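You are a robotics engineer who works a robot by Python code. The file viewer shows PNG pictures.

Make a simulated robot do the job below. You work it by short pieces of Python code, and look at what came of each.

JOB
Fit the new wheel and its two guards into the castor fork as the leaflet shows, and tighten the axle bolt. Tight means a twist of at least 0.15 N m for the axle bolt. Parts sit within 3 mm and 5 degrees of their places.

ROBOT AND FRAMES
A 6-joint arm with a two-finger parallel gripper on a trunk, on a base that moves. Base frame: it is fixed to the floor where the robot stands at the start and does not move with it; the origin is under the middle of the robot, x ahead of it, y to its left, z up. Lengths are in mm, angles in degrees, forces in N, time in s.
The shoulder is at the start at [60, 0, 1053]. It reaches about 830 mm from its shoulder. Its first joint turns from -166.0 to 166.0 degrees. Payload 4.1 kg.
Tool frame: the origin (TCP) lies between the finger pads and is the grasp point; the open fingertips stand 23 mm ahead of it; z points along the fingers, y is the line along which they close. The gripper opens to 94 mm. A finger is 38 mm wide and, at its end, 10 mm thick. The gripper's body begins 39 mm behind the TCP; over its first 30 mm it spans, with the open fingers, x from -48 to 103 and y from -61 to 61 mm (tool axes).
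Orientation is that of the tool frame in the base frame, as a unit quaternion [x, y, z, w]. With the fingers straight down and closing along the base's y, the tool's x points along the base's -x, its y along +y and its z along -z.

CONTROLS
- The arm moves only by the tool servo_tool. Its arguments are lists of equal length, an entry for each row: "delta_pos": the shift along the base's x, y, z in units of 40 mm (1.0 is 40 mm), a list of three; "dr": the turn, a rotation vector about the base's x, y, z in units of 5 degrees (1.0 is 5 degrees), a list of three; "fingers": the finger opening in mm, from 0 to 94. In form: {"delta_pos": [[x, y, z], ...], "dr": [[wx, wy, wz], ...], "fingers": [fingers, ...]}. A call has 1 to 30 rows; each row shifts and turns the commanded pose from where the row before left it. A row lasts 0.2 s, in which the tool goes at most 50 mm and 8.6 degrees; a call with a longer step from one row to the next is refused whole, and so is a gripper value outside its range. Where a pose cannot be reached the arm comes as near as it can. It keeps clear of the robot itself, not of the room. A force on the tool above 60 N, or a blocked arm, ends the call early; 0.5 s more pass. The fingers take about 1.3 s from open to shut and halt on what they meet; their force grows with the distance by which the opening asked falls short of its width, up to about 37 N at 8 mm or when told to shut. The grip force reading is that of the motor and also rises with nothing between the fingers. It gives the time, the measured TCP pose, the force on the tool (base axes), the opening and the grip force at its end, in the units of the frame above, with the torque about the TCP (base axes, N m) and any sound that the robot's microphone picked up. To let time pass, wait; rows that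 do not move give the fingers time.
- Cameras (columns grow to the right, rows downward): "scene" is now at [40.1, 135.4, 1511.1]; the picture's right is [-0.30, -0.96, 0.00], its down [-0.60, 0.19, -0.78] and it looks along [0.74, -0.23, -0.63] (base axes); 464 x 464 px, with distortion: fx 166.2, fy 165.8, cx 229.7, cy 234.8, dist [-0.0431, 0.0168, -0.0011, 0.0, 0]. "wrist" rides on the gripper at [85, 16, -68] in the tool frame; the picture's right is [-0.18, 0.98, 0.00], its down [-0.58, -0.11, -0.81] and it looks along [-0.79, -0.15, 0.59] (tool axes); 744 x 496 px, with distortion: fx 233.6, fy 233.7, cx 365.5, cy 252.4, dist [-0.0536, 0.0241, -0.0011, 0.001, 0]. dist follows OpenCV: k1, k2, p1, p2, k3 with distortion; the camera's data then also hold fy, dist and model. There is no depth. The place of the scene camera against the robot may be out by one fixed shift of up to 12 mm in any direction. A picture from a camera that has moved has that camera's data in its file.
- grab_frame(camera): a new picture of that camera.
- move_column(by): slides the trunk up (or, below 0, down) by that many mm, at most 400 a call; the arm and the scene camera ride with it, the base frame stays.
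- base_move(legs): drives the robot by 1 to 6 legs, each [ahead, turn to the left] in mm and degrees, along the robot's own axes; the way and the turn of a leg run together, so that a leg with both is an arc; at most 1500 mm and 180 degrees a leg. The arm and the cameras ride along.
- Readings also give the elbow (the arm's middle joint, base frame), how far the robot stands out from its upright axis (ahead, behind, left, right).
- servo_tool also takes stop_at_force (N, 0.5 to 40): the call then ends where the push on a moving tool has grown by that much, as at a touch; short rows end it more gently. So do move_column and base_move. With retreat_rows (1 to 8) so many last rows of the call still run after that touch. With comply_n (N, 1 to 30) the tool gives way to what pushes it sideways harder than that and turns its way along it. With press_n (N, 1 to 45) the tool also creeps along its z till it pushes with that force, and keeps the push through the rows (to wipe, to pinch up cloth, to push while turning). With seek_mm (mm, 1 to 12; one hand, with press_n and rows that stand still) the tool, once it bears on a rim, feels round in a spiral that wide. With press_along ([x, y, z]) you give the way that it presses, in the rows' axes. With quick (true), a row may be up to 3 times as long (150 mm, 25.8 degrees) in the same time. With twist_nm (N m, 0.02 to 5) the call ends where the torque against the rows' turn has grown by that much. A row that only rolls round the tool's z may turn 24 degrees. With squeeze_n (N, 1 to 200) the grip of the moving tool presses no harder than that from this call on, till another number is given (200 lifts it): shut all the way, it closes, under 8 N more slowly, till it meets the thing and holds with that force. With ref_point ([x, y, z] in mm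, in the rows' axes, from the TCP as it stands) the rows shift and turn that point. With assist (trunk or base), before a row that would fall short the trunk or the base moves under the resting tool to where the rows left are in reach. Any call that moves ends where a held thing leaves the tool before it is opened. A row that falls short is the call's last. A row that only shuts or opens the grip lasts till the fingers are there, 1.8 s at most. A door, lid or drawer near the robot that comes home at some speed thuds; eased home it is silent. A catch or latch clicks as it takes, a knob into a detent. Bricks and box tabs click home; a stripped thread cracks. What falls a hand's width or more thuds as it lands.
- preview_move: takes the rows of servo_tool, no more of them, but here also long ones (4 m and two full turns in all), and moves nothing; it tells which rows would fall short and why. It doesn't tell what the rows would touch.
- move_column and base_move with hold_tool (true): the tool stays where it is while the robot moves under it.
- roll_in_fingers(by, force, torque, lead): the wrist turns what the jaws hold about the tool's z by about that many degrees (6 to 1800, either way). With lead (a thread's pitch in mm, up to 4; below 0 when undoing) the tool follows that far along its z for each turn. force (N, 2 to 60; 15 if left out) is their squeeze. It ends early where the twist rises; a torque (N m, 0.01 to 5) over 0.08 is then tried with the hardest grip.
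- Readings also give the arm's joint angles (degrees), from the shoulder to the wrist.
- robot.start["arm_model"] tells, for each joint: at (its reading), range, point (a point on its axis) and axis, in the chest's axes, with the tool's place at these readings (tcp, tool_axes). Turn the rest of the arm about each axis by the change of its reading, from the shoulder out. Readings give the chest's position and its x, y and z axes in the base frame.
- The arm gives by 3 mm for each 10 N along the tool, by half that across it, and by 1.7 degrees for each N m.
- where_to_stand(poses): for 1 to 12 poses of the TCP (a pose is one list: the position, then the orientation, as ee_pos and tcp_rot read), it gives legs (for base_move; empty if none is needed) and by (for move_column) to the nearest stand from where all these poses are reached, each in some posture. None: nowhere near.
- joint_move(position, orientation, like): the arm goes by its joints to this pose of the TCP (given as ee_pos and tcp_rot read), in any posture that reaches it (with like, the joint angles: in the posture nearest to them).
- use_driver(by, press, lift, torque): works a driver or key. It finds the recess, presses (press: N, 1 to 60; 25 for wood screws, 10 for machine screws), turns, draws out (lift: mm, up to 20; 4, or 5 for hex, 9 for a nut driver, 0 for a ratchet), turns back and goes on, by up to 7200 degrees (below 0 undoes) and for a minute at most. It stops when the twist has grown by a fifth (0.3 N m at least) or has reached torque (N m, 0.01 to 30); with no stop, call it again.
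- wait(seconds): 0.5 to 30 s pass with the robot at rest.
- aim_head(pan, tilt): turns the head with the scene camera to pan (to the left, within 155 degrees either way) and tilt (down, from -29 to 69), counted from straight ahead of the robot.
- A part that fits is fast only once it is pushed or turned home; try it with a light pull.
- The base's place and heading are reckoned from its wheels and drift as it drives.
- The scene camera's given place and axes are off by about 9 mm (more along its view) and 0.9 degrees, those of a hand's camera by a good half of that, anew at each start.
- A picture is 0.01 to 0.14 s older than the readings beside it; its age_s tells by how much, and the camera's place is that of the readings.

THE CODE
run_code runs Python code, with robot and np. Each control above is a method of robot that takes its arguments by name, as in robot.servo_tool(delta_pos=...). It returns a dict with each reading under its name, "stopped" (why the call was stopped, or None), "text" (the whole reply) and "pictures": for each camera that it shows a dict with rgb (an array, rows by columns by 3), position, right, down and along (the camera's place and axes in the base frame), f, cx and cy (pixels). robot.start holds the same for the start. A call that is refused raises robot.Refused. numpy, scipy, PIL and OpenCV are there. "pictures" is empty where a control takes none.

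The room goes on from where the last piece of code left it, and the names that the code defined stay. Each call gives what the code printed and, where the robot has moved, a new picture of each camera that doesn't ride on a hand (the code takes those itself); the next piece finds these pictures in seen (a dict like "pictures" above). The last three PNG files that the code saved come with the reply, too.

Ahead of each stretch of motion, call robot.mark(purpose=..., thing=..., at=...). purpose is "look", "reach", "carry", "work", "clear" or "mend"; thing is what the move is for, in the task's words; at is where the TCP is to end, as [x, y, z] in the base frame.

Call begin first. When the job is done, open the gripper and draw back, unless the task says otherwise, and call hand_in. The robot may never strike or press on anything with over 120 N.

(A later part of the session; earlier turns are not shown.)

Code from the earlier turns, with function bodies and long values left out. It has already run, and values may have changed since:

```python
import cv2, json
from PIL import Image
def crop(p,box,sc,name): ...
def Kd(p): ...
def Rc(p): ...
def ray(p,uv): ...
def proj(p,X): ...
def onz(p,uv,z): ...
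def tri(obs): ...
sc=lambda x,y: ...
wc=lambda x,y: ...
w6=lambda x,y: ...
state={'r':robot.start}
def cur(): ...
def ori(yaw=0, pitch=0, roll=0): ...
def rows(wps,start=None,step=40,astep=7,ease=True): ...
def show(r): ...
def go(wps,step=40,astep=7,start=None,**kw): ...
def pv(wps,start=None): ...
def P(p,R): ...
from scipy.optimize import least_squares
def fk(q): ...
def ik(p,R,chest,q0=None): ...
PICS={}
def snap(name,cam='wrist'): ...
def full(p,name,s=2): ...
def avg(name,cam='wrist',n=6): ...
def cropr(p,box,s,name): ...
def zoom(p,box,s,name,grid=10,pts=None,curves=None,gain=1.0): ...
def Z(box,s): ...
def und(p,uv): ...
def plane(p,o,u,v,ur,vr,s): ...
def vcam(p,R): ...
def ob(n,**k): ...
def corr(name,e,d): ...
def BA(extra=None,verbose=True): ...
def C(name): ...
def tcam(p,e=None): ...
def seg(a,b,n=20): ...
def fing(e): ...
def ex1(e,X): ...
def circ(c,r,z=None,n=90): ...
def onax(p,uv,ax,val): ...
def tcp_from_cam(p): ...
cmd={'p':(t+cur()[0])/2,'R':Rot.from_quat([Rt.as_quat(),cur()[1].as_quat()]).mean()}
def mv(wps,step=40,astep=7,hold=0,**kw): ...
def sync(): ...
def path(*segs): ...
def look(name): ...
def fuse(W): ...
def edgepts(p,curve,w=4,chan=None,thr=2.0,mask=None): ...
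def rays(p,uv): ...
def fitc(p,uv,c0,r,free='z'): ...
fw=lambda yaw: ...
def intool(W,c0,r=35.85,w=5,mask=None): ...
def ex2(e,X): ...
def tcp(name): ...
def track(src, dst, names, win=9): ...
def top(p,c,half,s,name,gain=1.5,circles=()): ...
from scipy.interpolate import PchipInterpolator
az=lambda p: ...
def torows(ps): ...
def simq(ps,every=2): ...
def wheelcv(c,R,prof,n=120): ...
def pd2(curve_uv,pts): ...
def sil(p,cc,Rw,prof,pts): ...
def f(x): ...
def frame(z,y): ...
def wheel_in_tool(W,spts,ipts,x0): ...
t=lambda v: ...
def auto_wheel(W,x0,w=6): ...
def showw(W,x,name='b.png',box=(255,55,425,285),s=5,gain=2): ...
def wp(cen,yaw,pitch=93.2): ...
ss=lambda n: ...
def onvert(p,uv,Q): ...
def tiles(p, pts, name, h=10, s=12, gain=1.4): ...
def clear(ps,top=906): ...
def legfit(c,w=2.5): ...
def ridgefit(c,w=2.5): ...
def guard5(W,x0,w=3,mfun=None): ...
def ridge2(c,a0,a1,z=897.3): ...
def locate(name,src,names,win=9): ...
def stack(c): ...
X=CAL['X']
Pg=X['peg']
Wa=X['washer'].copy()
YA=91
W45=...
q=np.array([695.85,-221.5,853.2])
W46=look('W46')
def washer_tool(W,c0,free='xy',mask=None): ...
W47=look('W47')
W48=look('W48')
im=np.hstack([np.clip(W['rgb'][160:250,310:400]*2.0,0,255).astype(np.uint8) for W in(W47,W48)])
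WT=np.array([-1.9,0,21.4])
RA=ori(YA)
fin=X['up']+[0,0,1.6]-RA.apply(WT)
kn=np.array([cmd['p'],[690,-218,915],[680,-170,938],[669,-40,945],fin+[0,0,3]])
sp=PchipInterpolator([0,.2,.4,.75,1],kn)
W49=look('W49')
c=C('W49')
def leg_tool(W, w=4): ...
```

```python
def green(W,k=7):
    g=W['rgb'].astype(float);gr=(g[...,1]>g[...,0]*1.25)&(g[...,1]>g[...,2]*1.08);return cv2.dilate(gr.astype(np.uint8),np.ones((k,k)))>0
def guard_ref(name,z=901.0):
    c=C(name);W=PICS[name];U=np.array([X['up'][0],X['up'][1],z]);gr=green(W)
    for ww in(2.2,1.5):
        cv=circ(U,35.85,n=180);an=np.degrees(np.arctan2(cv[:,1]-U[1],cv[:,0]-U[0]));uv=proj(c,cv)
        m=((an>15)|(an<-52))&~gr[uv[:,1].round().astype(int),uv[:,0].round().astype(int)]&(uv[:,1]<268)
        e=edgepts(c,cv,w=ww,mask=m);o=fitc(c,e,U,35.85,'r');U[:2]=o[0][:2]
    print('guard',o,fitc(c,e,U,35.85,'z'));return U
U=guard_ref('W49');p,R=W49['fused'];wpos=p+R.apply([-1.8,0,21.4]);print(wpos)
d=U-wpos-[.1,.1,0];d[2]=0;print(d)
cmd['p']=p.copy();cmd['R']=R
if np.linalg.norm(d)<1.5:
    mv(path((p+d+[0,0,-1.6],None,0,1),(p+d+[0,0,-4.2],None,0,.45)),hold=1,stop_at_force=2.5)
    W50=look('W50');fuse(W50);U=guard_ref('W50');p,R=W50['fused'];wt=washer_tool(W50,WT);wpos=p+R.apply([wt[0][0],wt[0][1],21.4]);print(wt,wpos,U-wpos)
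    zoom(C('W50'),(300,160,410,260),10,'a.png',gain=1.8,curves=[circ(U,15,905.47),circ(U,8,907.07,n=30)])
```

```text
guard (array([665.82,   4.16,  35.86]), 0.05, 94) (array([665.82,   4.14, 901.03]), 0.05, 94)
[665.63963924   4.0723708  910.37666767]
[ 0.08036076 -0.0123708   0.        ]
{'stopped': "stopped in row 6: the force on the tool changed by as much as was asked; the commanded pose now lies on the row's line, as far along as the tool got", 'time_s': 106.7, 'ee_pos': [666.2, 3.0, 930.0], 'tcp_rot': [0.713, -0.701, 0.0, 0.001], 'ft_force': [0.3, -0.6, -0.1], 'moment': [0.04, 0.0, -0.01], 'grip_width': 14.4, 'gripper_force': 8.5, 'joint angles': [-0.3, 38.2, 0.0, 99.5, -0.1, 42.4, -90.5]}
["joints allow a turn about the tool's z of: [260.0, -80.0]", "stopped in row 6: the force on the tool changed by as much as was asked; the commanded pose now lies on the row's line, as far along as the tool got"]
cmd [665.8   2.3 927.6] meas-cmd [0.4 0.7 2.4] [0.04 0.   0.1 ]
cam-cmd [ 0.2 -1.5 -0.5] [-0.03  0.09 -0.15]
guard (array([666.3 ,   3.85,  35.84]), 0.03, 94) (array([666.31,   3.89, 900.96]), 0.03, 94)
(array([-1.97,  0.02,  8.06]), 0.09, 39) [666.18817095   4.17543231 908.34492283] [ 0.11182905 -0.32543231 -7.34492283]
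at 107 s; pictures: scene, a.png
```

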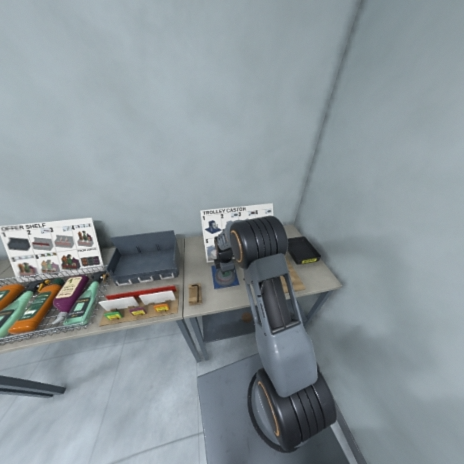

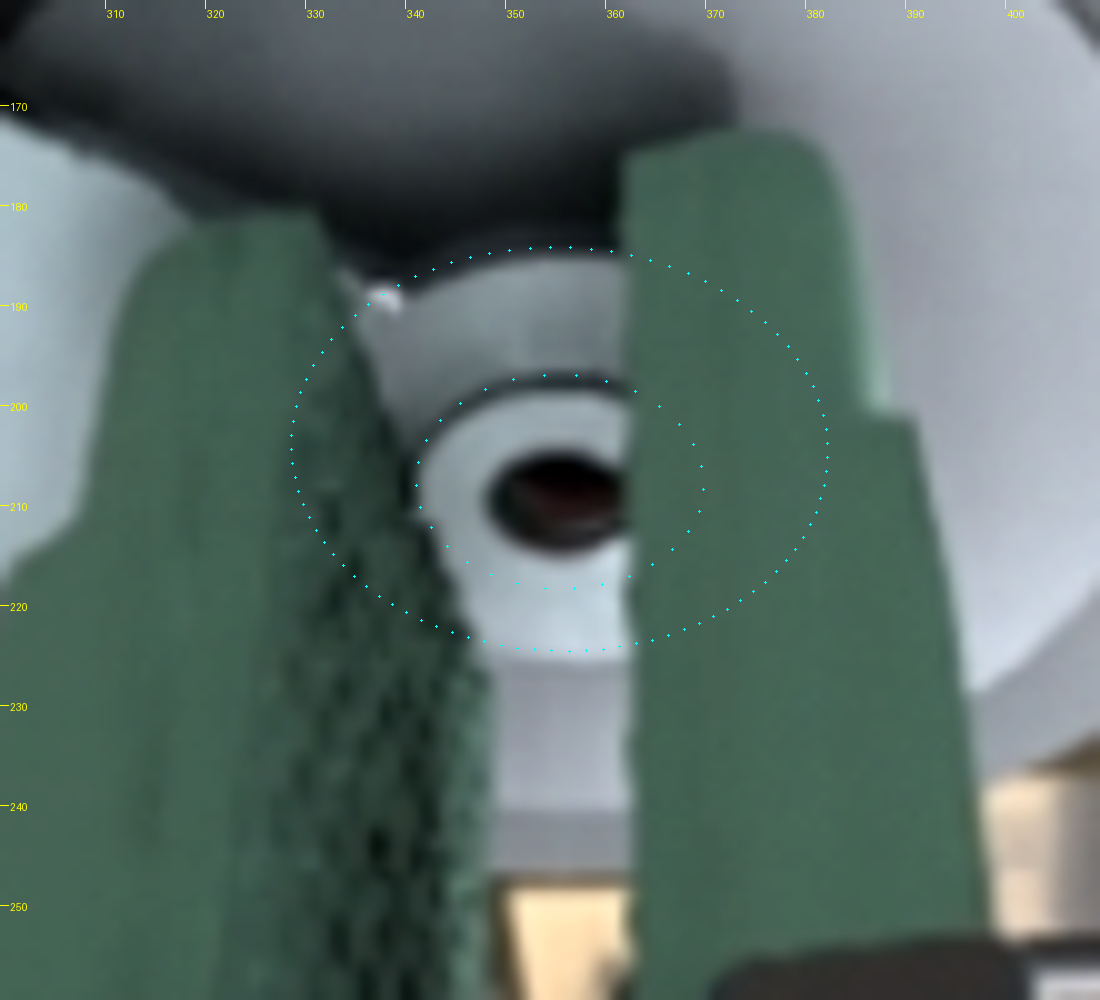

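```python
cmd['p']=np.array([665.5,2.7,929.3]);cmd['R']=RA
robot.mark(purpose='clear',thing='washer',at=[665.5,2.7,945])
mv([(cmd['p'],None,24)])
mv(path(([665.5,1,947],None,40,9)))
W51=look('W51');fuse(W51);U=guard_ref('W51');c=C('W51')
U2,o=leg_tool(W51);print(U2,o)
Q=np.array([U2[0],U2[1],907.07]);print(fitc(c,edgepts(c,circ(Q,4.2,n=40),w=1.8),Q,4.2,'r'))
zoom(c,(305,135,415,235),10,'a.png',gain=1.6,curves=[circ(U2,15,905.47),circ(U2,8,907.07,n=30)])
```

```text
{'stopped': None, 'time_s': 107.5, 'ee_pos': [666.2, 3.0, 930.0], 'tcp_rot': [0.713, -0.701, 0.0, 0.001], 'ft_force': [0.1, 0.4, 0.0], 'moment': [0.02, 0.0, 0.0], 'grip_width': 23.5, 'gripper_force': 0.1, 'joint angles': [-0.3, 38.2, 0.0, 99.5, -0.1, 42.4, -90.4]}
['mean force: [-0.07, 0.36, 0.25]', "joints allow a turn about the tool's z of: [260.0, -80.0]"]
cmd [665.5   2.7 929.3] meas-cmd [0.7 0.3 0.7] [-0.08  0.08 -0.03]
{'stopped': None, 'time_s': 108.3, 'ee_pos': [663.8, 1.2, 947.1], 'tcp_rot': [0.713, -0.701, 0.0, 0.001], 'ft_force': [-0.2, -0.7, 0.0], 'moment': [-0.02, 0.01, 0.0], 'grip_width': 40.5, 'gripper_force': 0.1, 'joint angles': [-0.1, 36.0, 0.0, 99.6, -0.1, 44.5, -90.6]}
["joints allow a turn about the tool's z of: [260.0, -80.0]"]
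cmd [665.5   1.  947. ] meas-cmd [-1.7  0.2  0.1] [-0.08  0.08 -0.03]
cam-cmd [-1.1  0.1  1.3] [-0.09  0.15 -0.16]
guard (array([664.7 ,   4.4 ,  35.87]), 0.07, 104) (array([664.68,   4.34, 901.08]), 0.07, 104)
[663.98         5.34       905.46693033] (0.07, 75)
(array([665.06,   5.66,   4.  ]), 0.05, 28)
at 108 s; pictures: scene, a.png
```

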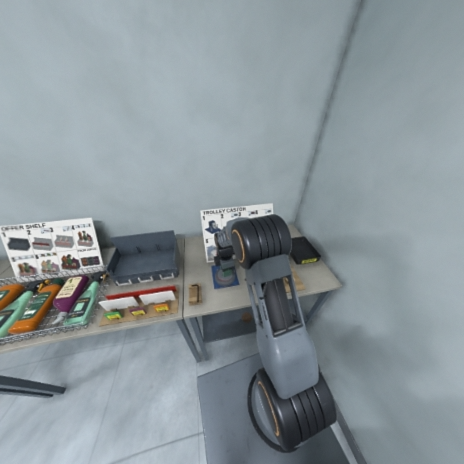

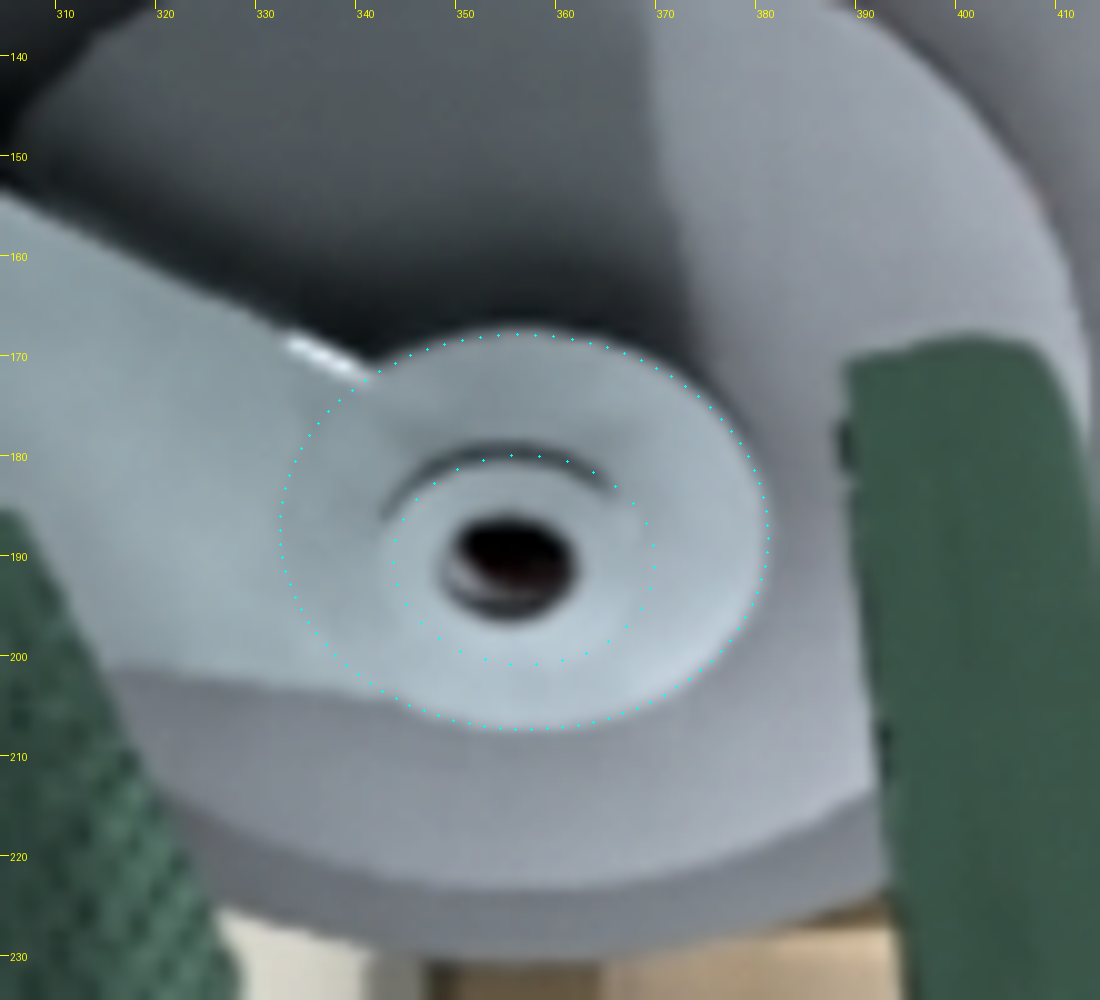

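```python
def arcpts(name,c0,r,a0,a1,w=1.6):
    c=C(name);W=PICS[name];gr=green(W);cv=circ(c0,r,n=180);an=np.degrees(np.arctan2(cv[:,1]-c0[1],cv[:,0]-c0[0]));uv=proj(c,cv)
    m=((an-a0)%360<(a1-a0)%360)&~gr[uv[:,1].round().astype(int),uv[:,0].round().astype(int)]
    return edgepts(c,cv,w=w,mask=m)
D={'W44':{'leg':arcpts('W44',[664.74,5.63,905.47],15,85,235),'guard':arcpts('W44',[664.86,5.73,901],35.8,20,305),'ridge':arcpts('W44',[665.19,5.93,897.25],35.93,115,215),'crease':arcpts('W44',[665,5.8,895.9],48.3,115,215,w=2.5)},
   'W51':{'leg':arcpts('W51',[663.98,5.34,905.47],15,85,290),'guard':arcpts('W51',[664.7,4.4,901],35.85,20,305),'ridge':arcpts('W51',[664.7,4.7,897.25],35.93,225,300),'crease':arcpts('W51',[664.6,4.7,895.9],48.3,205,300,w=2.5)}}
def f(x,det=False):
    out=[]
    for k,sh in(('W44',np.zeros(3)),('W51',np.r_[x[0],x[1],x[2]])):
        c=C(k);o=c['position']+sh
        for i,n in enumerate(('leg','guard','ridge','crease')):
            cx,cy,z,r=x[3+4*i:7+4*i]
            if n=='crease': cx,cy=x[11:13]
            V=rays(c,D[k][n]);Q=o+V*((z-o[2])/V[:,2])[:,None];out.append((np.hypot(Q[:,0]-cx,Q[:,1]-cy)-r)/.15)
    return np.concatenate(out+[x[:3]/1.0,[(x[14]-35.93)/.1,(x[5]-905.5)/.7,x[15]-665,x[16]-5,(x[13]-x[17]-1.3)/.4]])
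s=least_squares(f,[0,0,0,664.7,5.6,905.5,15,664.9,5.7,901,35.85,665,5.8,897.25,35.93,665,5,896,48.3],loss='soft_l1');print(s.x[:3].round(2));print(s.x[3:].reshape(-1,4).round(2))
zoom(C('W51'),(270,70,450,250),6,'a.png',gain=1.6,pts=[X['pinR'],X['pinL']])
```

```text
[ 0.97  0.38 -0.4 ]
[[665.13   5.43 905.28  15.16]
 [665.73   5.32 899.86  36.1 ]
 [665.56   6.06 896.51  35.84]
 [665.     5.   895.4   48.88]]
at 108 s; pictures: a.png
```

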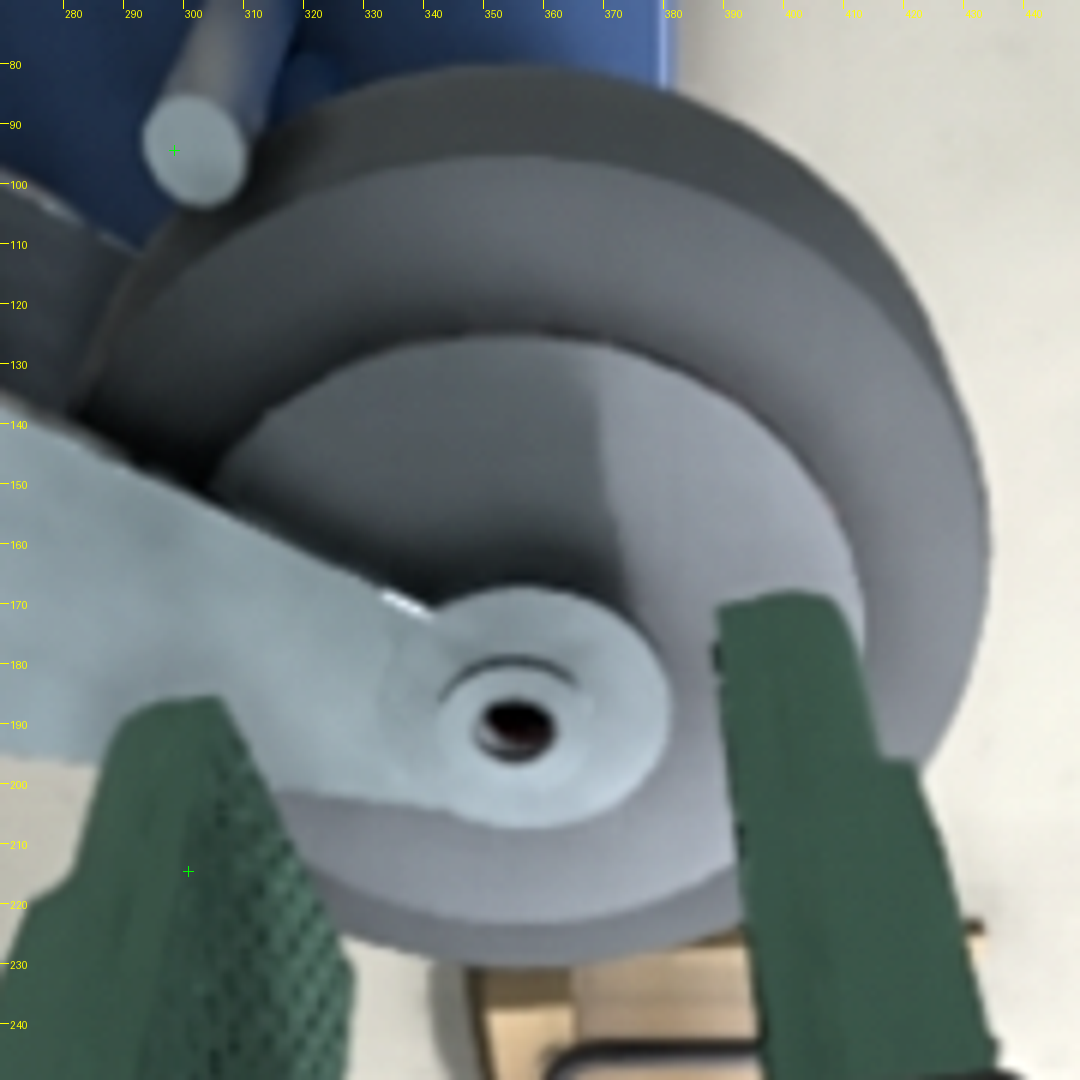

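```python
cmd['p']=np.array([665.4,.9,947.5]);cmd['R']=W51['fused'][1]
B=X['bolt'].copy()
robot.mark(purpose='reach',thing='axle bolt',at=(B+[0,0,16]).tolist())
kn=np.array([cmd['p'],[685,-100,945],B+[-1,6,40],B+[0,0,24]]);sp=PchipInterpolator([0,.45,.85,1],kn)
mv(torows([(v,RA,26) for v in sp(ss(9))]),hold=1)
W52=look('W52');fuse(W52);c=C('W52')
zoom(c,(305,135,415,245),10,'a.png',gain=1.6,curves=[circ(B,6.5,n=30),circ(B,6.5,B[2]-8,n=30),circ(B,4,859.3,n=20)],pts=[X['blk1'],X['blk2'],X['peg']])
```

```text
max step 29.69718500628495 0.19371220722844945 9
{'stopped': None, 'time_s': 110.5, 'ee_pos': [702.7, -176.1, 907.8], 'tcp_rot': [0.713, -0.701, -0.001, -0.001], 'ft_force': [-0.5, 0.0, 0.8], 'moment': [-0.03, 0.02, -0.02], 'grip_width': 25.5, 'gripper_force': 0.1, 'joint angles': [19.1, 50.6, 0.0, 80.6, 0.3, 48.9, -110.3]}
["joints allow a turn about the tool's z of: [280.0, -60.0]"]
cmd [ 702.8 -175.8  907.6] meas-cmd [-0.1 -0.3  0.2] [ 0.16  0.   -0.03]
cam-cmd [-0.3 -2.3  0.4] [ 0.22 -0.1  -0.08]
at 111 s; pictures: scene, a.png
```

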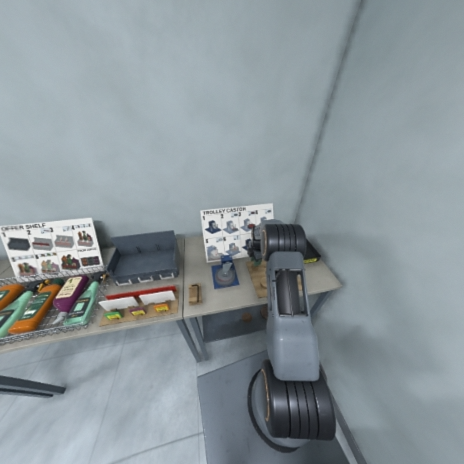

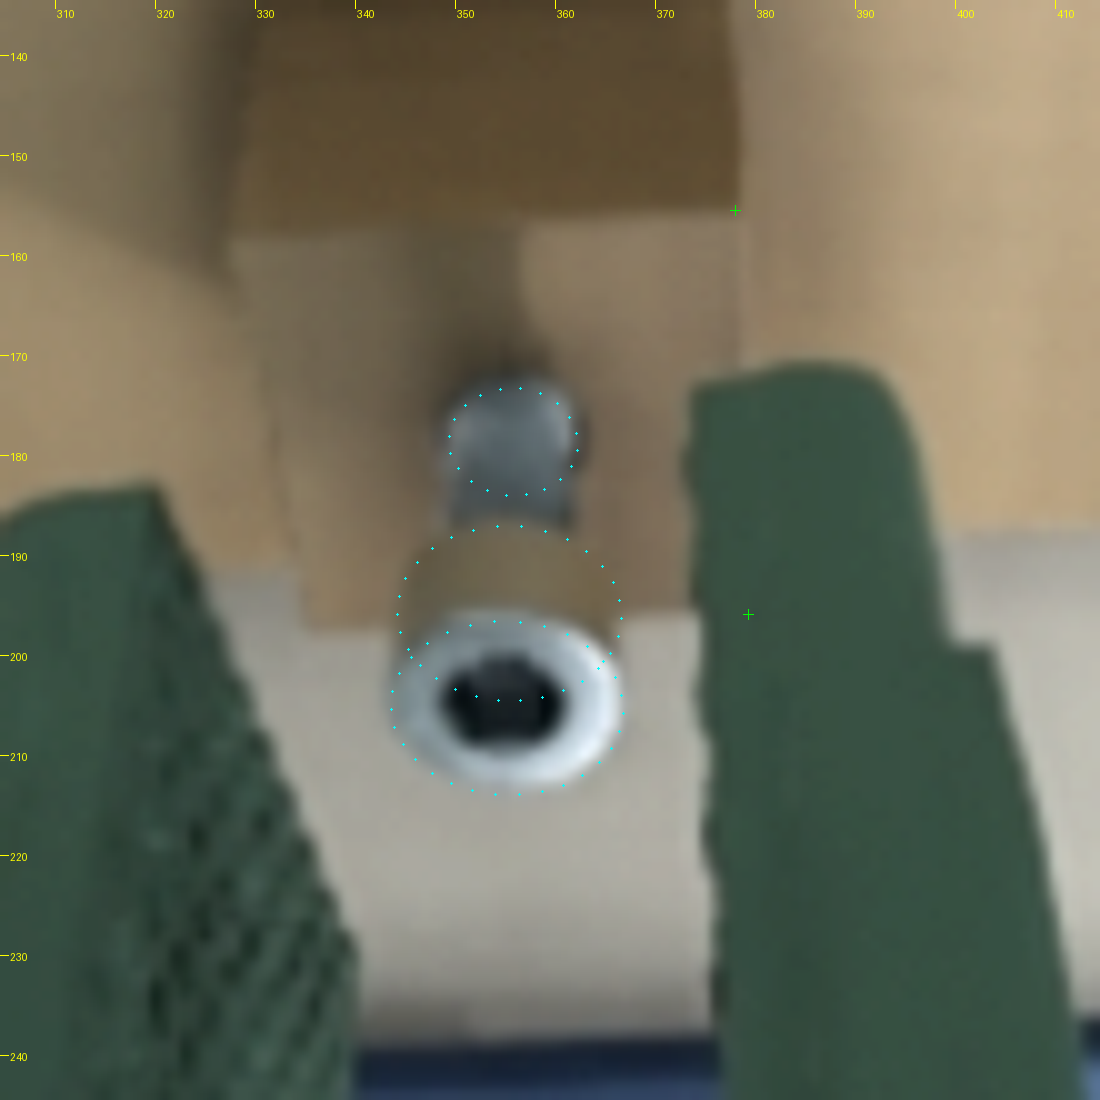

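```python
p,R=W52['fused'];cmd['p']=p.copy();cmd['R']=R
mv(path(([702.8,-176.1,899.8],RA,20,4.2)),hold=1)
mv([(cmd['p'],None,0)],squeeze_n=24,hold=1)
W53=look('W53');fuse(W53)
if 10<state['r']['grip_width']<14:
    robot.mark(purpose='carry',thing='axle bolt',at=[665.5,4.8,940])
    mv(path((cmd['p']+[0,0,8],None,0,4),(cmd['p']+[0,0,46],None,0,9.5)))
W54=look('W54');fuse(W54)
tc=tcam(W54);BT=np.array([0,0,16.2])
zoom(tc,(305,135,415,245),10,'a.png',gain=1.6,curves=[circ(BT,6.5,n=30),circ(BT,6.5,24.2,n=30),circ(BT,4,69.2,n=20)])
```

```text
{'stopped': None, 'time_s': 111.2, 'ee_pos': [704.2, -173.4, 900.1], 'tcp_rot': [0.713, -0.701, 0.001, 0.002], 'ft_force': [-0.7, 0.2, 0.4], 'moment': [-0.01, -0.02, 0.03], 'grip_width': 21.4, 'gripper_force': 0.2, 'joint angles': [18.8, 51.4, 0.0, 80.5, -0.4, 48.1, -109.4]}
["joints allow a turn about the tool's z of: [280.0, -60.0]"]
cmd [ 702.8 -176.1  899.8] meas-cmd [1.4 2.7 0.3] [-0.24  0.08 -0.03]
{'stopped': None, 'time_s': 112.2, 'ee_pos': [703.7, -173.1, 900.1], 'tcp_rot': [0.713, -0.701, 0.001, 0.002], 'ft_force': [0.3, 0.1, 0.1], 'moment': [-0.01, -0.02, 0.0], 'grip_width': 12.3, 'gripper_force': 20.3, 'joint angles': [18.8, 51.3, 0.0, 80.7, -0.4, 48.0, -109.4]}
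['mean force: [0.07, 0.14, 0.1]', "joints allow a turn about the tool's z of: [280.0, -60.0]"]
cmd [ 702.8 -176.1  899.8] meas-cmd [0.9 3.  0.3] [-0.24  0.08 -0.03]
cam-cmd [-0.2  0.3  0. ] [-0.32  0.05 -0.14]
{'stopped': None, 'time_s': 113.8, 'ee_pos': [701.1, -173.5, 946.8], 'tcp_rot': [0.713, -0.701, 0.001, 0.002], 'ft_force': [0.7, -1.2, -0.5], 'moment': [-0.01, 0.0, -0.03], 'grip_width': 12.3, 'gripper_force': 20.3, 'joint angles': [18.7, 46.3, 0.0, 80.9, -0.4, 52.8, -109.4]}
["joints allow a turn about the tool's z of: [280.0, -60.0]"]
cmd [ 702.8 -176.1  945.8] meas-cmd [-1.7  2.6  1. ] [-0.24  0.08 -0.03]
cam-cmd [1.  2.2 0.5] [-0.25  0.02 -0.04]
at 114 s; pictures: scene, a.png
```

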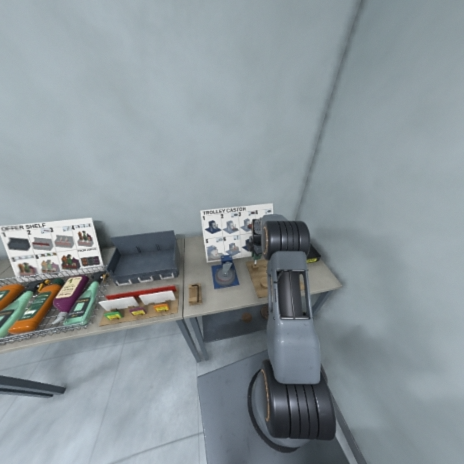

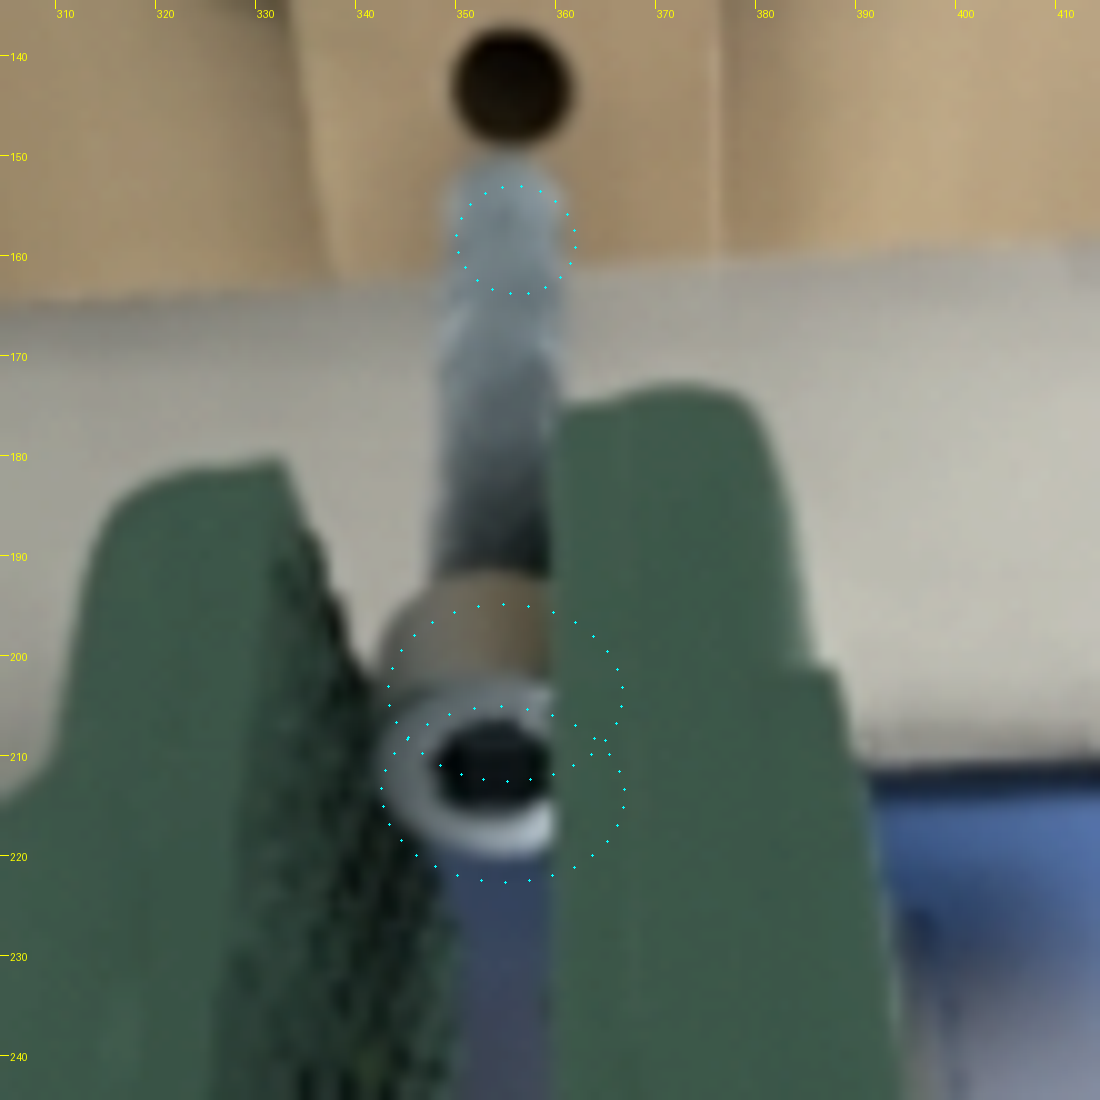

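```python
z54=Z((305,135),10)
hd=onax(tc,z54(497,769),2,16.4);print('head',hd.round(2))
TIP=np.array([1.8,-.4,72.]);cmd['p']=cmd['p']+[0,2.0,.5];cmd['R']=W54['fused'][1]
H=np.array([665.5,4.9,910.5]);q=H-RA.apply(TIP)
kn=np.array([cmd['p'],[699,-155,975],[685,-90,996],[669,-15,995],q]);sp=PchipInterpolator([0,.2,.48,.8,1],kn)
mv(torows([(v,RA,0) for v in sp(ss(12))]),hold=2)
W55=look('W55');fuse(W55);c=C('W55');U2,o=leg_tool(W55);U=guard_ref('W55',900.1);p,R=W55['fused'];print(U2,o,'tip',p+R.apply(TIP))
zoom(c,(305,115,415,225),10,'a.png',gain=1.6,curves=[circ(U2,15,905.47),circ(U2,8,907.07,n=30),p+R.apply(circ(TIP-[0,0,1],4,n=20))])
```

```text
head [ 1.97  0.11 16.4 ]
max step 27.509086257363137 0.2552147214084438 12
{'stopped': None, 'time_s': 116.7, 'ee_pos': [665.4, 7.2, 979.7], 'tcp_rot': [0.713, -0.701, 0.0, -0.002], 'ft_force': [0.3, 0.4, -0.4], 'moment': [-0.01, -0.01, -0.02], 'grip_width': 12.3, 'gripper_force': 20.4, 'joint angles': [-0.6, 32.3, 0.0, 99.0, 0.3, 48.6, -90.5]}
['mean force: [0.04, -0.02, -0.15]', "joints allow a turn about the tool's z of: [260.0, -80.0]"]
cmd [665.1   6.7 982.5] meas-cmd [ 0.3  0.5 -2.8] [ 0.16 -0.16 -0.03]
cam-cmd [ 1.1  1.  -1.5] [ 0.33 -0.13 -0.03]
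guard (array([666.01,   6.02,  35.94]), 0.05, 112) (array([665.96,   5.8 , 900.5 ]), 0.05, 112)
[665.27         6.23       905.46693033] (0.06, 70) tip [666.37085057   5.97431771 908.35635218]
at 117 s; pictures: scene, a.png
```

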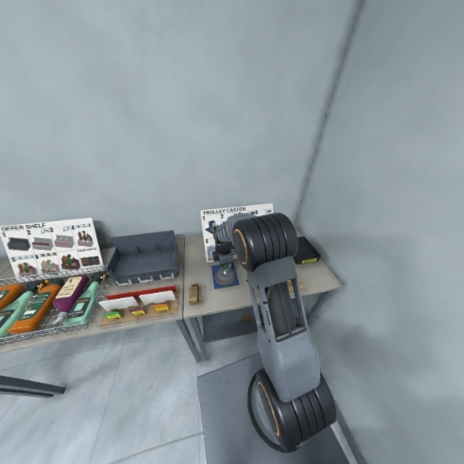

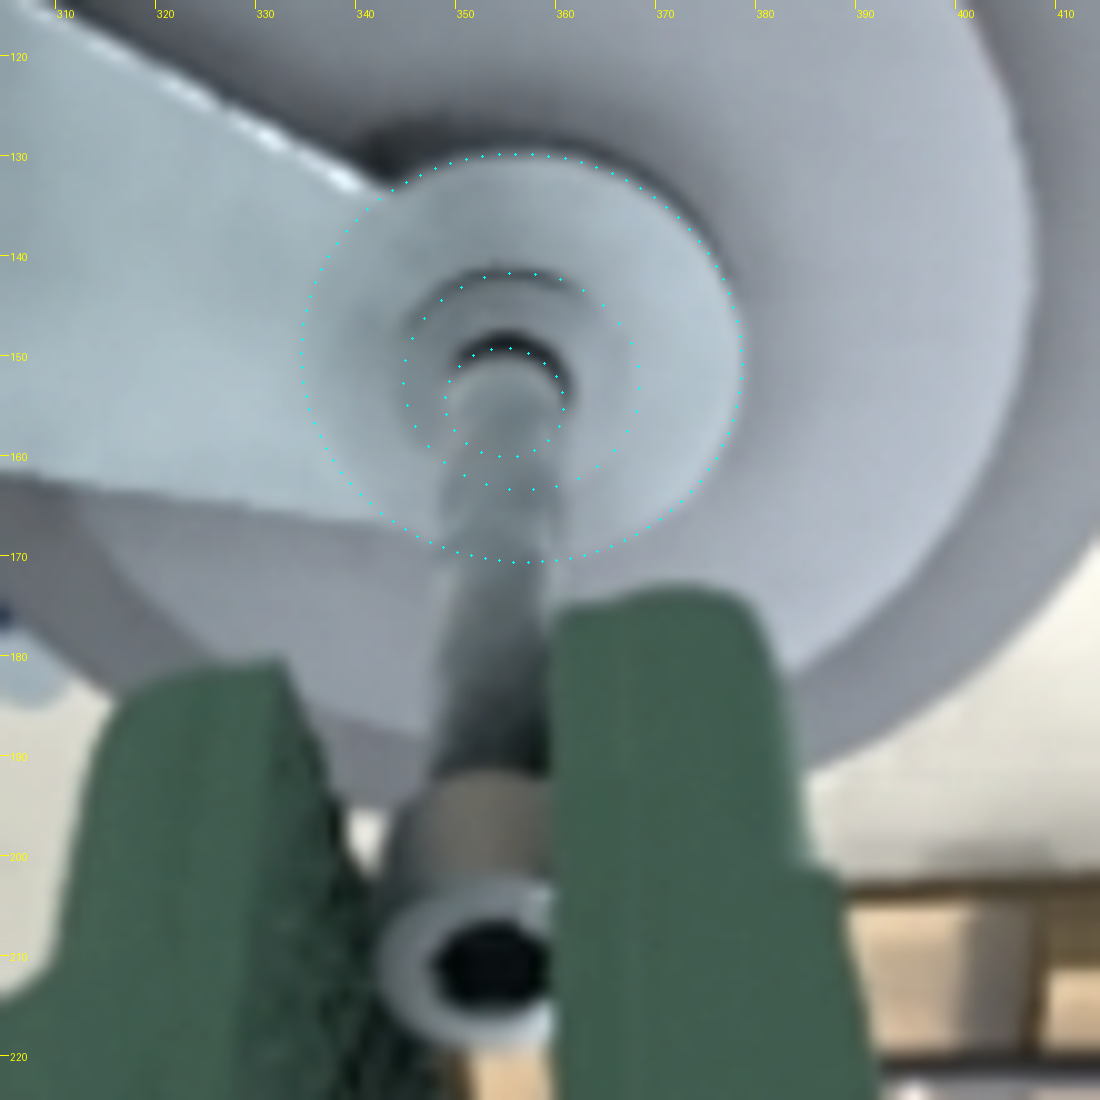

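```python
cmd['p']=p.copy();cmd['R']=R
robot.mark(purpose='work',thing='axle bolt',at=[665.3,7.3,941])
mv(path((p+[-.3,0,-2.6],RA,0,.9),(p+[-.6,0,-5],RA,0,.8),(p+[-.6,0,-13],RA,0,1.2),(p+[-.6,0,-33],RA,0,4),(p+[-.6,0,-42],RA,0,1)),hold=1,stop_at_force=4)
W56=look('W56');fuse(W56);c=C('W56');p,R=W56['fused'];print('tip',p+R.apply(TIP))
zoom(c,(285,105,435,255),7,'a.png',gain=1.6)
```

```text
{'stopped': None, 'time_s': 122.7, 'ee_pos': [664.8, 7.2, 940.4], 'tcp_rot': [0.716, -0.699, 0.002, 0.002], 'ft_force': [-1.0, 0.3, -0.7], 'moment': [-0.01, 0.02, -0.02], 'grip_width': 12.3, 'gripper_force': 20.3, 'joint angles': [-0.8, 36.8, 0.0, 99.7, -0.4, 43.5, -90.3]}
["joints allow a turn about the tool's z of: [260.0, -80.0]"]
cmd [665.2   7.4 938.4] meas-cmd [-0.4 -0.2  2. ] [-0.32 -0.    0.38]
cam-cmd [ 0.5 -1.6  1.5] [-0.25 -0.01  0.36]
tip [665.70291233   4.3955934  868.12807502]
at 123 s; pictures: scene, a.png
```

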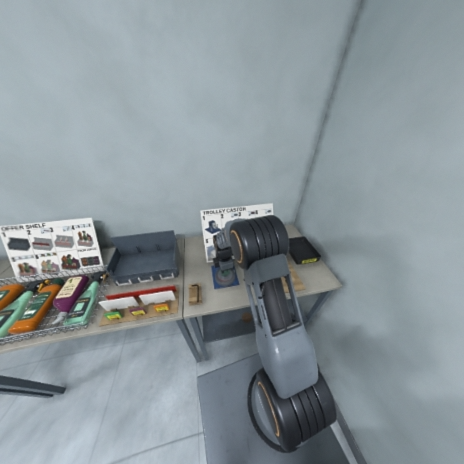

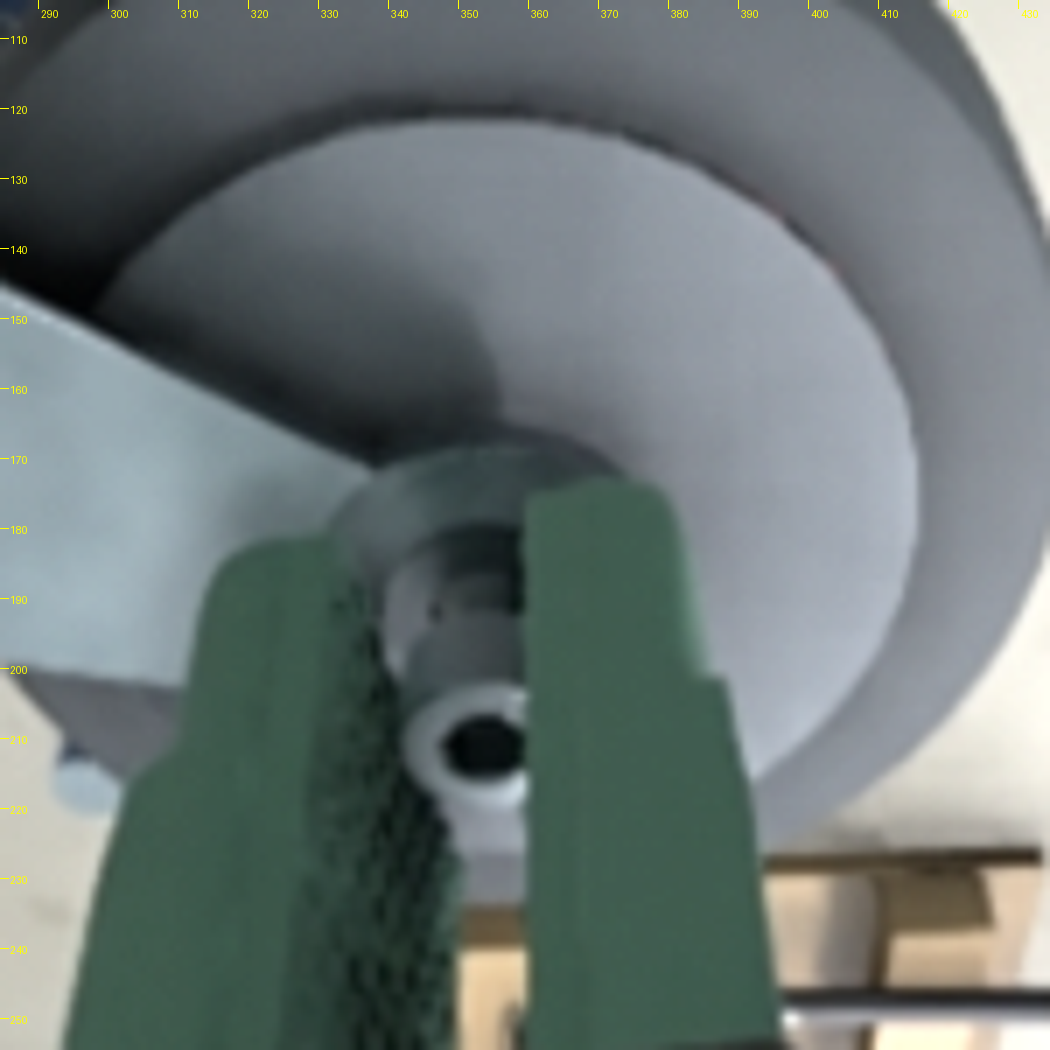

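```python
cmd['p']=p.copy();cmd['R']=R
mv(path((p+[0,0,-7.5],None,0,.7)),hold=1,stop_at_force=4)
W57=look('W57');fuse(W57);c=C('W57');p,R=W57['fused'];print(p,'tip',p+R.apply(TIP));U=guard_ref('W57',900.1)
zoom(c,(285,105,435,255),7,'a.png',gain=1.8,curves=[p+R.apply(circ([1.95,0,16.4],6.5,n=20))])
```

```text
{'stopped': "stopped in row 8: the force on the tool changed by as much as was asked; the commanded pose now lies on the row's line, as far along as the tool got", 'time_s': 124.8, 'ee_pos': [664.4, 7.6, 936.4], 'tcp_rot': [0.716, -0.699, 0.002, 0.002], 'ft_force': [-0.1, -0.2, 0.0], 'moment': [-0.04, 0.03, 0.0], 'grip_width': 12.0, 'gripper_force': 19.9, 'joint angles': [-0.8, 37.1, 0.0, 99.8, -0.4, 43.2, -90.3]}
["joints allow a turn about the tool's z of: [260.0, -80.0]", "stopped in row 8: the force on the tool changed by as much as was asked; the commanded pose now lies on the row's line, as far along as the tool got"]
cmd [665.2   6.5 932.6] meas-cmd [-0.8  1.1  3.8] [-0.05  0.01  0.01]
cam-cmd [ 0.3 -2.7  0.5] [-0.02  0.02  0.02]
[664.55227135   6.2707553  936.63984091] tip [664.9831163    4.05432631 864.65163482]
guard (array([664.94,   4.49,  35.9 ]), 0.05, 93) (array([664.91,   4.37, 900.25]), 0.05, 93)
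at 125 s; pictures: scene, a.png
```

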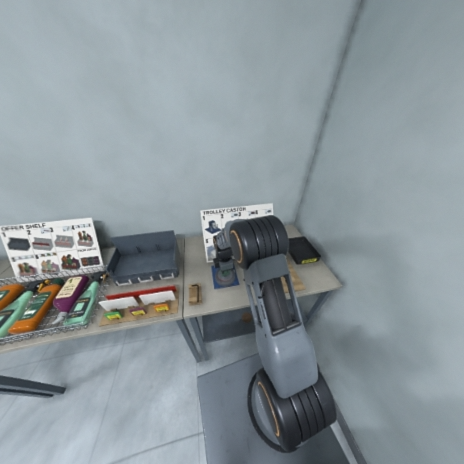

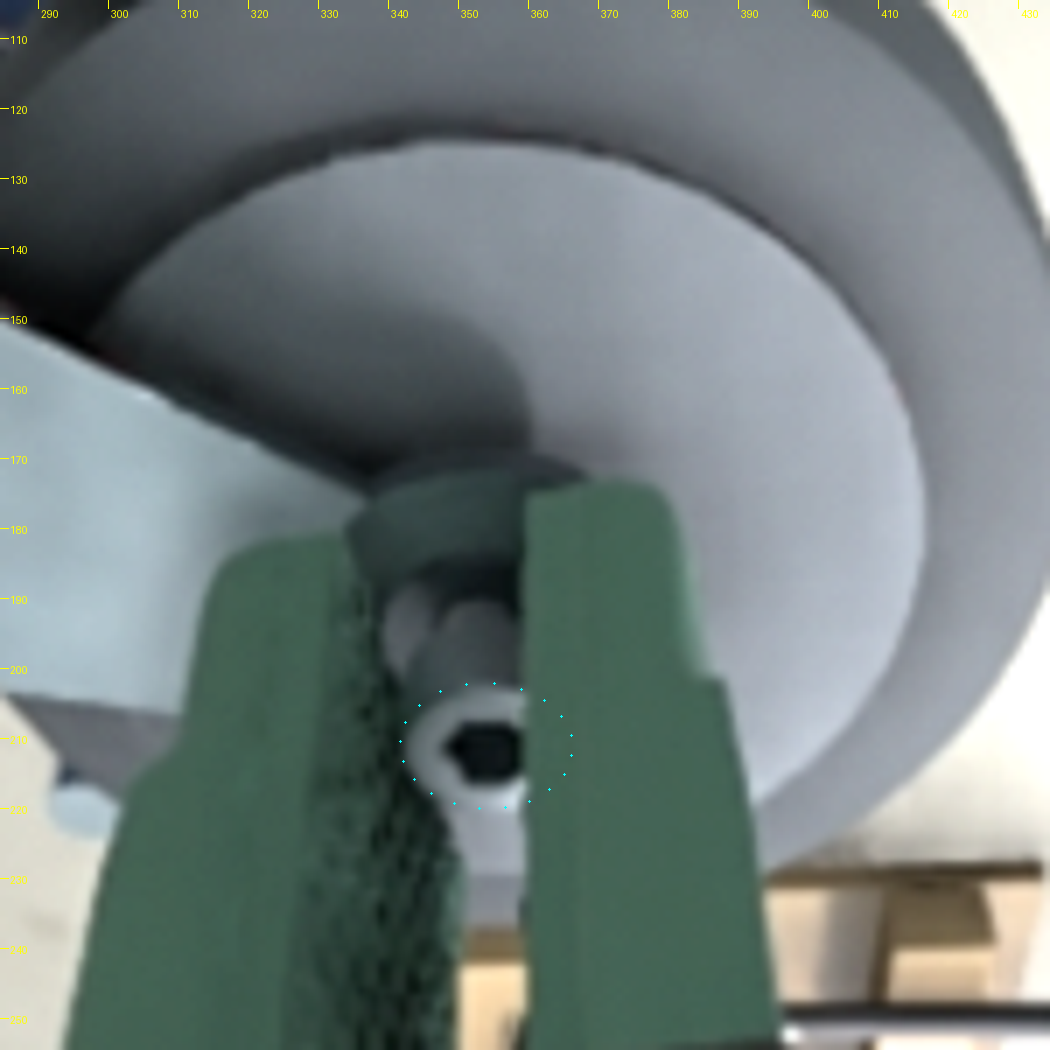

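```python
cmd['p']=p.copy();cmd['R']=R
hd=p+R.apply([1.95,0,16.4]);q=np.array([hd[0]+.1,hd[1]+.05,p[2]+.8])
robot.mark(purpose='work',thing='axle bolt',at=[665.2,4.7,932.3])
mv([(cmd['p'],None,19)])
mv([(q,ori(91.3),19)],hold=1)
W58=look('W58');fuse(W58)
def head_tool(W,c0):
    tc=tcam(W);c=np.array(c0,float)
    for w in(2.5,1.5):
        cv=circ(c,6.3,n=48);uv=proj(tc,cv);m=~green(W,5)[uv[:,1].round().astype(int),uv[:,0].round().astype(int)]
        o=fitc(tc,edgepts(tc,cv,w=w,mask=m),c,6.3,'r');c[:2]=o[0][:2]
    return o
U=guard_ref('W58',900.2);p,R=W58['fused'];print('guard axis in tool',R.inv().apply(U-p),head_tool(W58,[0,0,17.2]))
zoom(tcam(W58),(305,150,405,250),10,'a.png',gain=1.8,curves=[circ([0,0,17.2],6.5,n=20)])
```

```text
{'stopped': None, 'time_s': 125.5, 'ee_pos': [664.4, 7.7, 936.3], 'tcp_rot': [0.716, -0.698, 0.002, 0.002], 'ft_force': [0.5, 0.2, 0.4], 'moment': [0.0, 0.02, 0.0], 'grip_width': 18.8, 'gripper_force': 0.1, 'joint angles': [-0.8, 37.1, 0.0, 99.8, -0.4, 43.2, -90.3]}
['mean force: [0.08, 0.02, 0.12]', "joints allow a turn about the tool's z of: [260.0, -80.0]"]
cmd [664.6   6.3 936.6] meas-cmd [-0.2  1.4 -0.3] [ 0.02 -0.01  0.07]
{'stopped': None, 'time_s': 126.1, 'ee_pos': [665.1, 3.5, 937.6], 'tcp_rot': [0.713, -0.701, -0.001, -0.002], 'ft_force': [0.7, -0.6, 0.4], 'moment': [0.01, 0.02, 0.0], 'grip_width': 18.8, 'gripper_force': 0.0, 'joint angles': [-0.3, 37.0, 0.0, 99.8, 0.3, 43.1, -90.8]}
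["joints allow a turn about the tool's z of: [260.0, -80.0]"]
cmd [664.7   4.3 937.4] meas-cmd [ 0.4 -0.8  0.2] [ 0.24 -0.08 -0.33]
cam-cmd [ 0.2 -2.3  1.4] [ 0.29 -0.09 -0.42]
guard (array([665.17,   3.9 ,  36.02]), 0.05, 94) (array([665.07,   3.48, 900.74]), 0.05, 94)
guard axis in tool [-0.98187464 -0.13149988 38.02960224] (array([-0.85,  0.68,  6.2 ]), 0.07, 40)
at 126 s; pictures: scene, a.png
```

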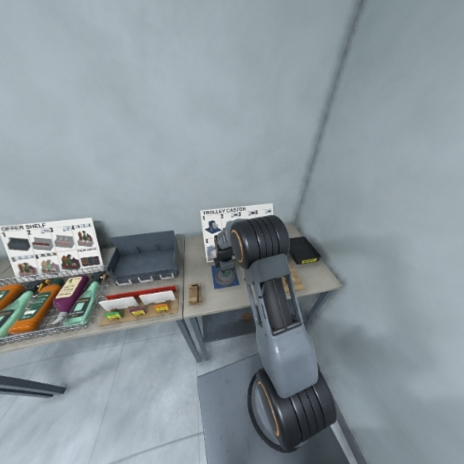

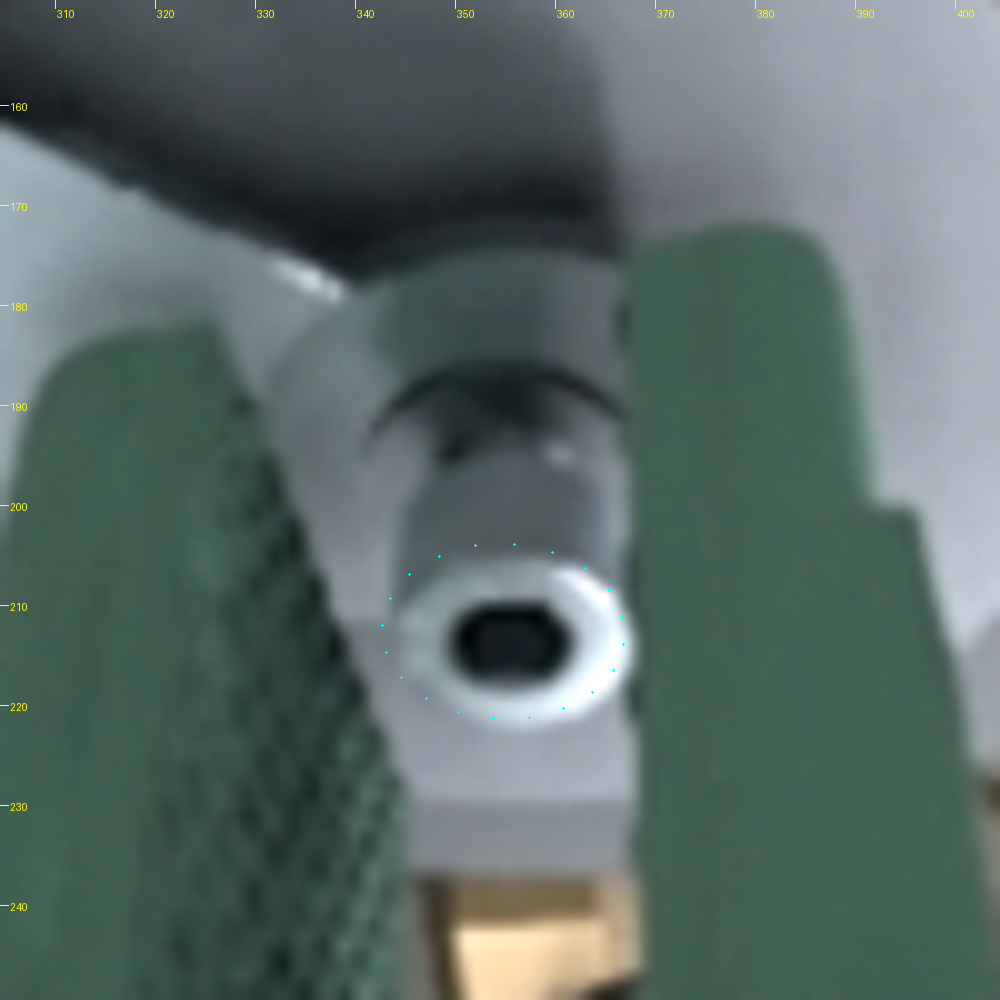

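```python
r=robot.roll_in_fingers(by=720,force=15,torque=0.25,lead=1.25);state['r']=r;print(r['text']);sync()
W59=look('W59');fuse(W59);c=C('W59');U=guard_ref('W59',900.3)
zoom(c,(295,140,415,260),9,'a.png',gain=1.6,curves=[circ(U,6.5,917.7,n=20),circ(U,8,907.1,n=20)])
```

```text
time_s: 152.5
ee_pos: [664.2, 5.5, 935.9]
tcp_rot: [0.705, 0.709, -0.002, 0.005]
ft_force: [-0.5, 0.3, 0.3]
mean force: [-0.18, 0.03, -1.71]
moment: [0.01, 0.0, -0.03]
grip_width: 21.5
gripper_force: 0.2
joint angles: [-0.7, 37.1, 0.0, 100.1, -0.7, 42.5, 90.9]
elbow: [407.8, 0.4, 1333.7]
trunk travel left (down, up): [-538.0, 52.0]
robot x, y, heading: [131.6, 0.9, 0.1]
stands out: [582.0, 255.0, 272.0, 268.0]
chest position: [130.7, 1.1, 1108.0]
chest axes: [[1.0, 0.0004, 0.0001], [-0.0004, 1.0, -0.0001], [-0.0001, 0.0001, 1.0]]
head pan, tilt: [-17.2, 39.1]
fingers rolled: 720.0
strokes: 5
cam-cmd [ 1.7  0.1 -0.1] [ 0.15 -0.08  0.04]
guard (array([664.94,   4.3 ,  36.03]), 0.13, 96) (array([665.05,   4.74, 900.85]), 0.13, 96)
at 153 s; pictures: scene, a.png
```

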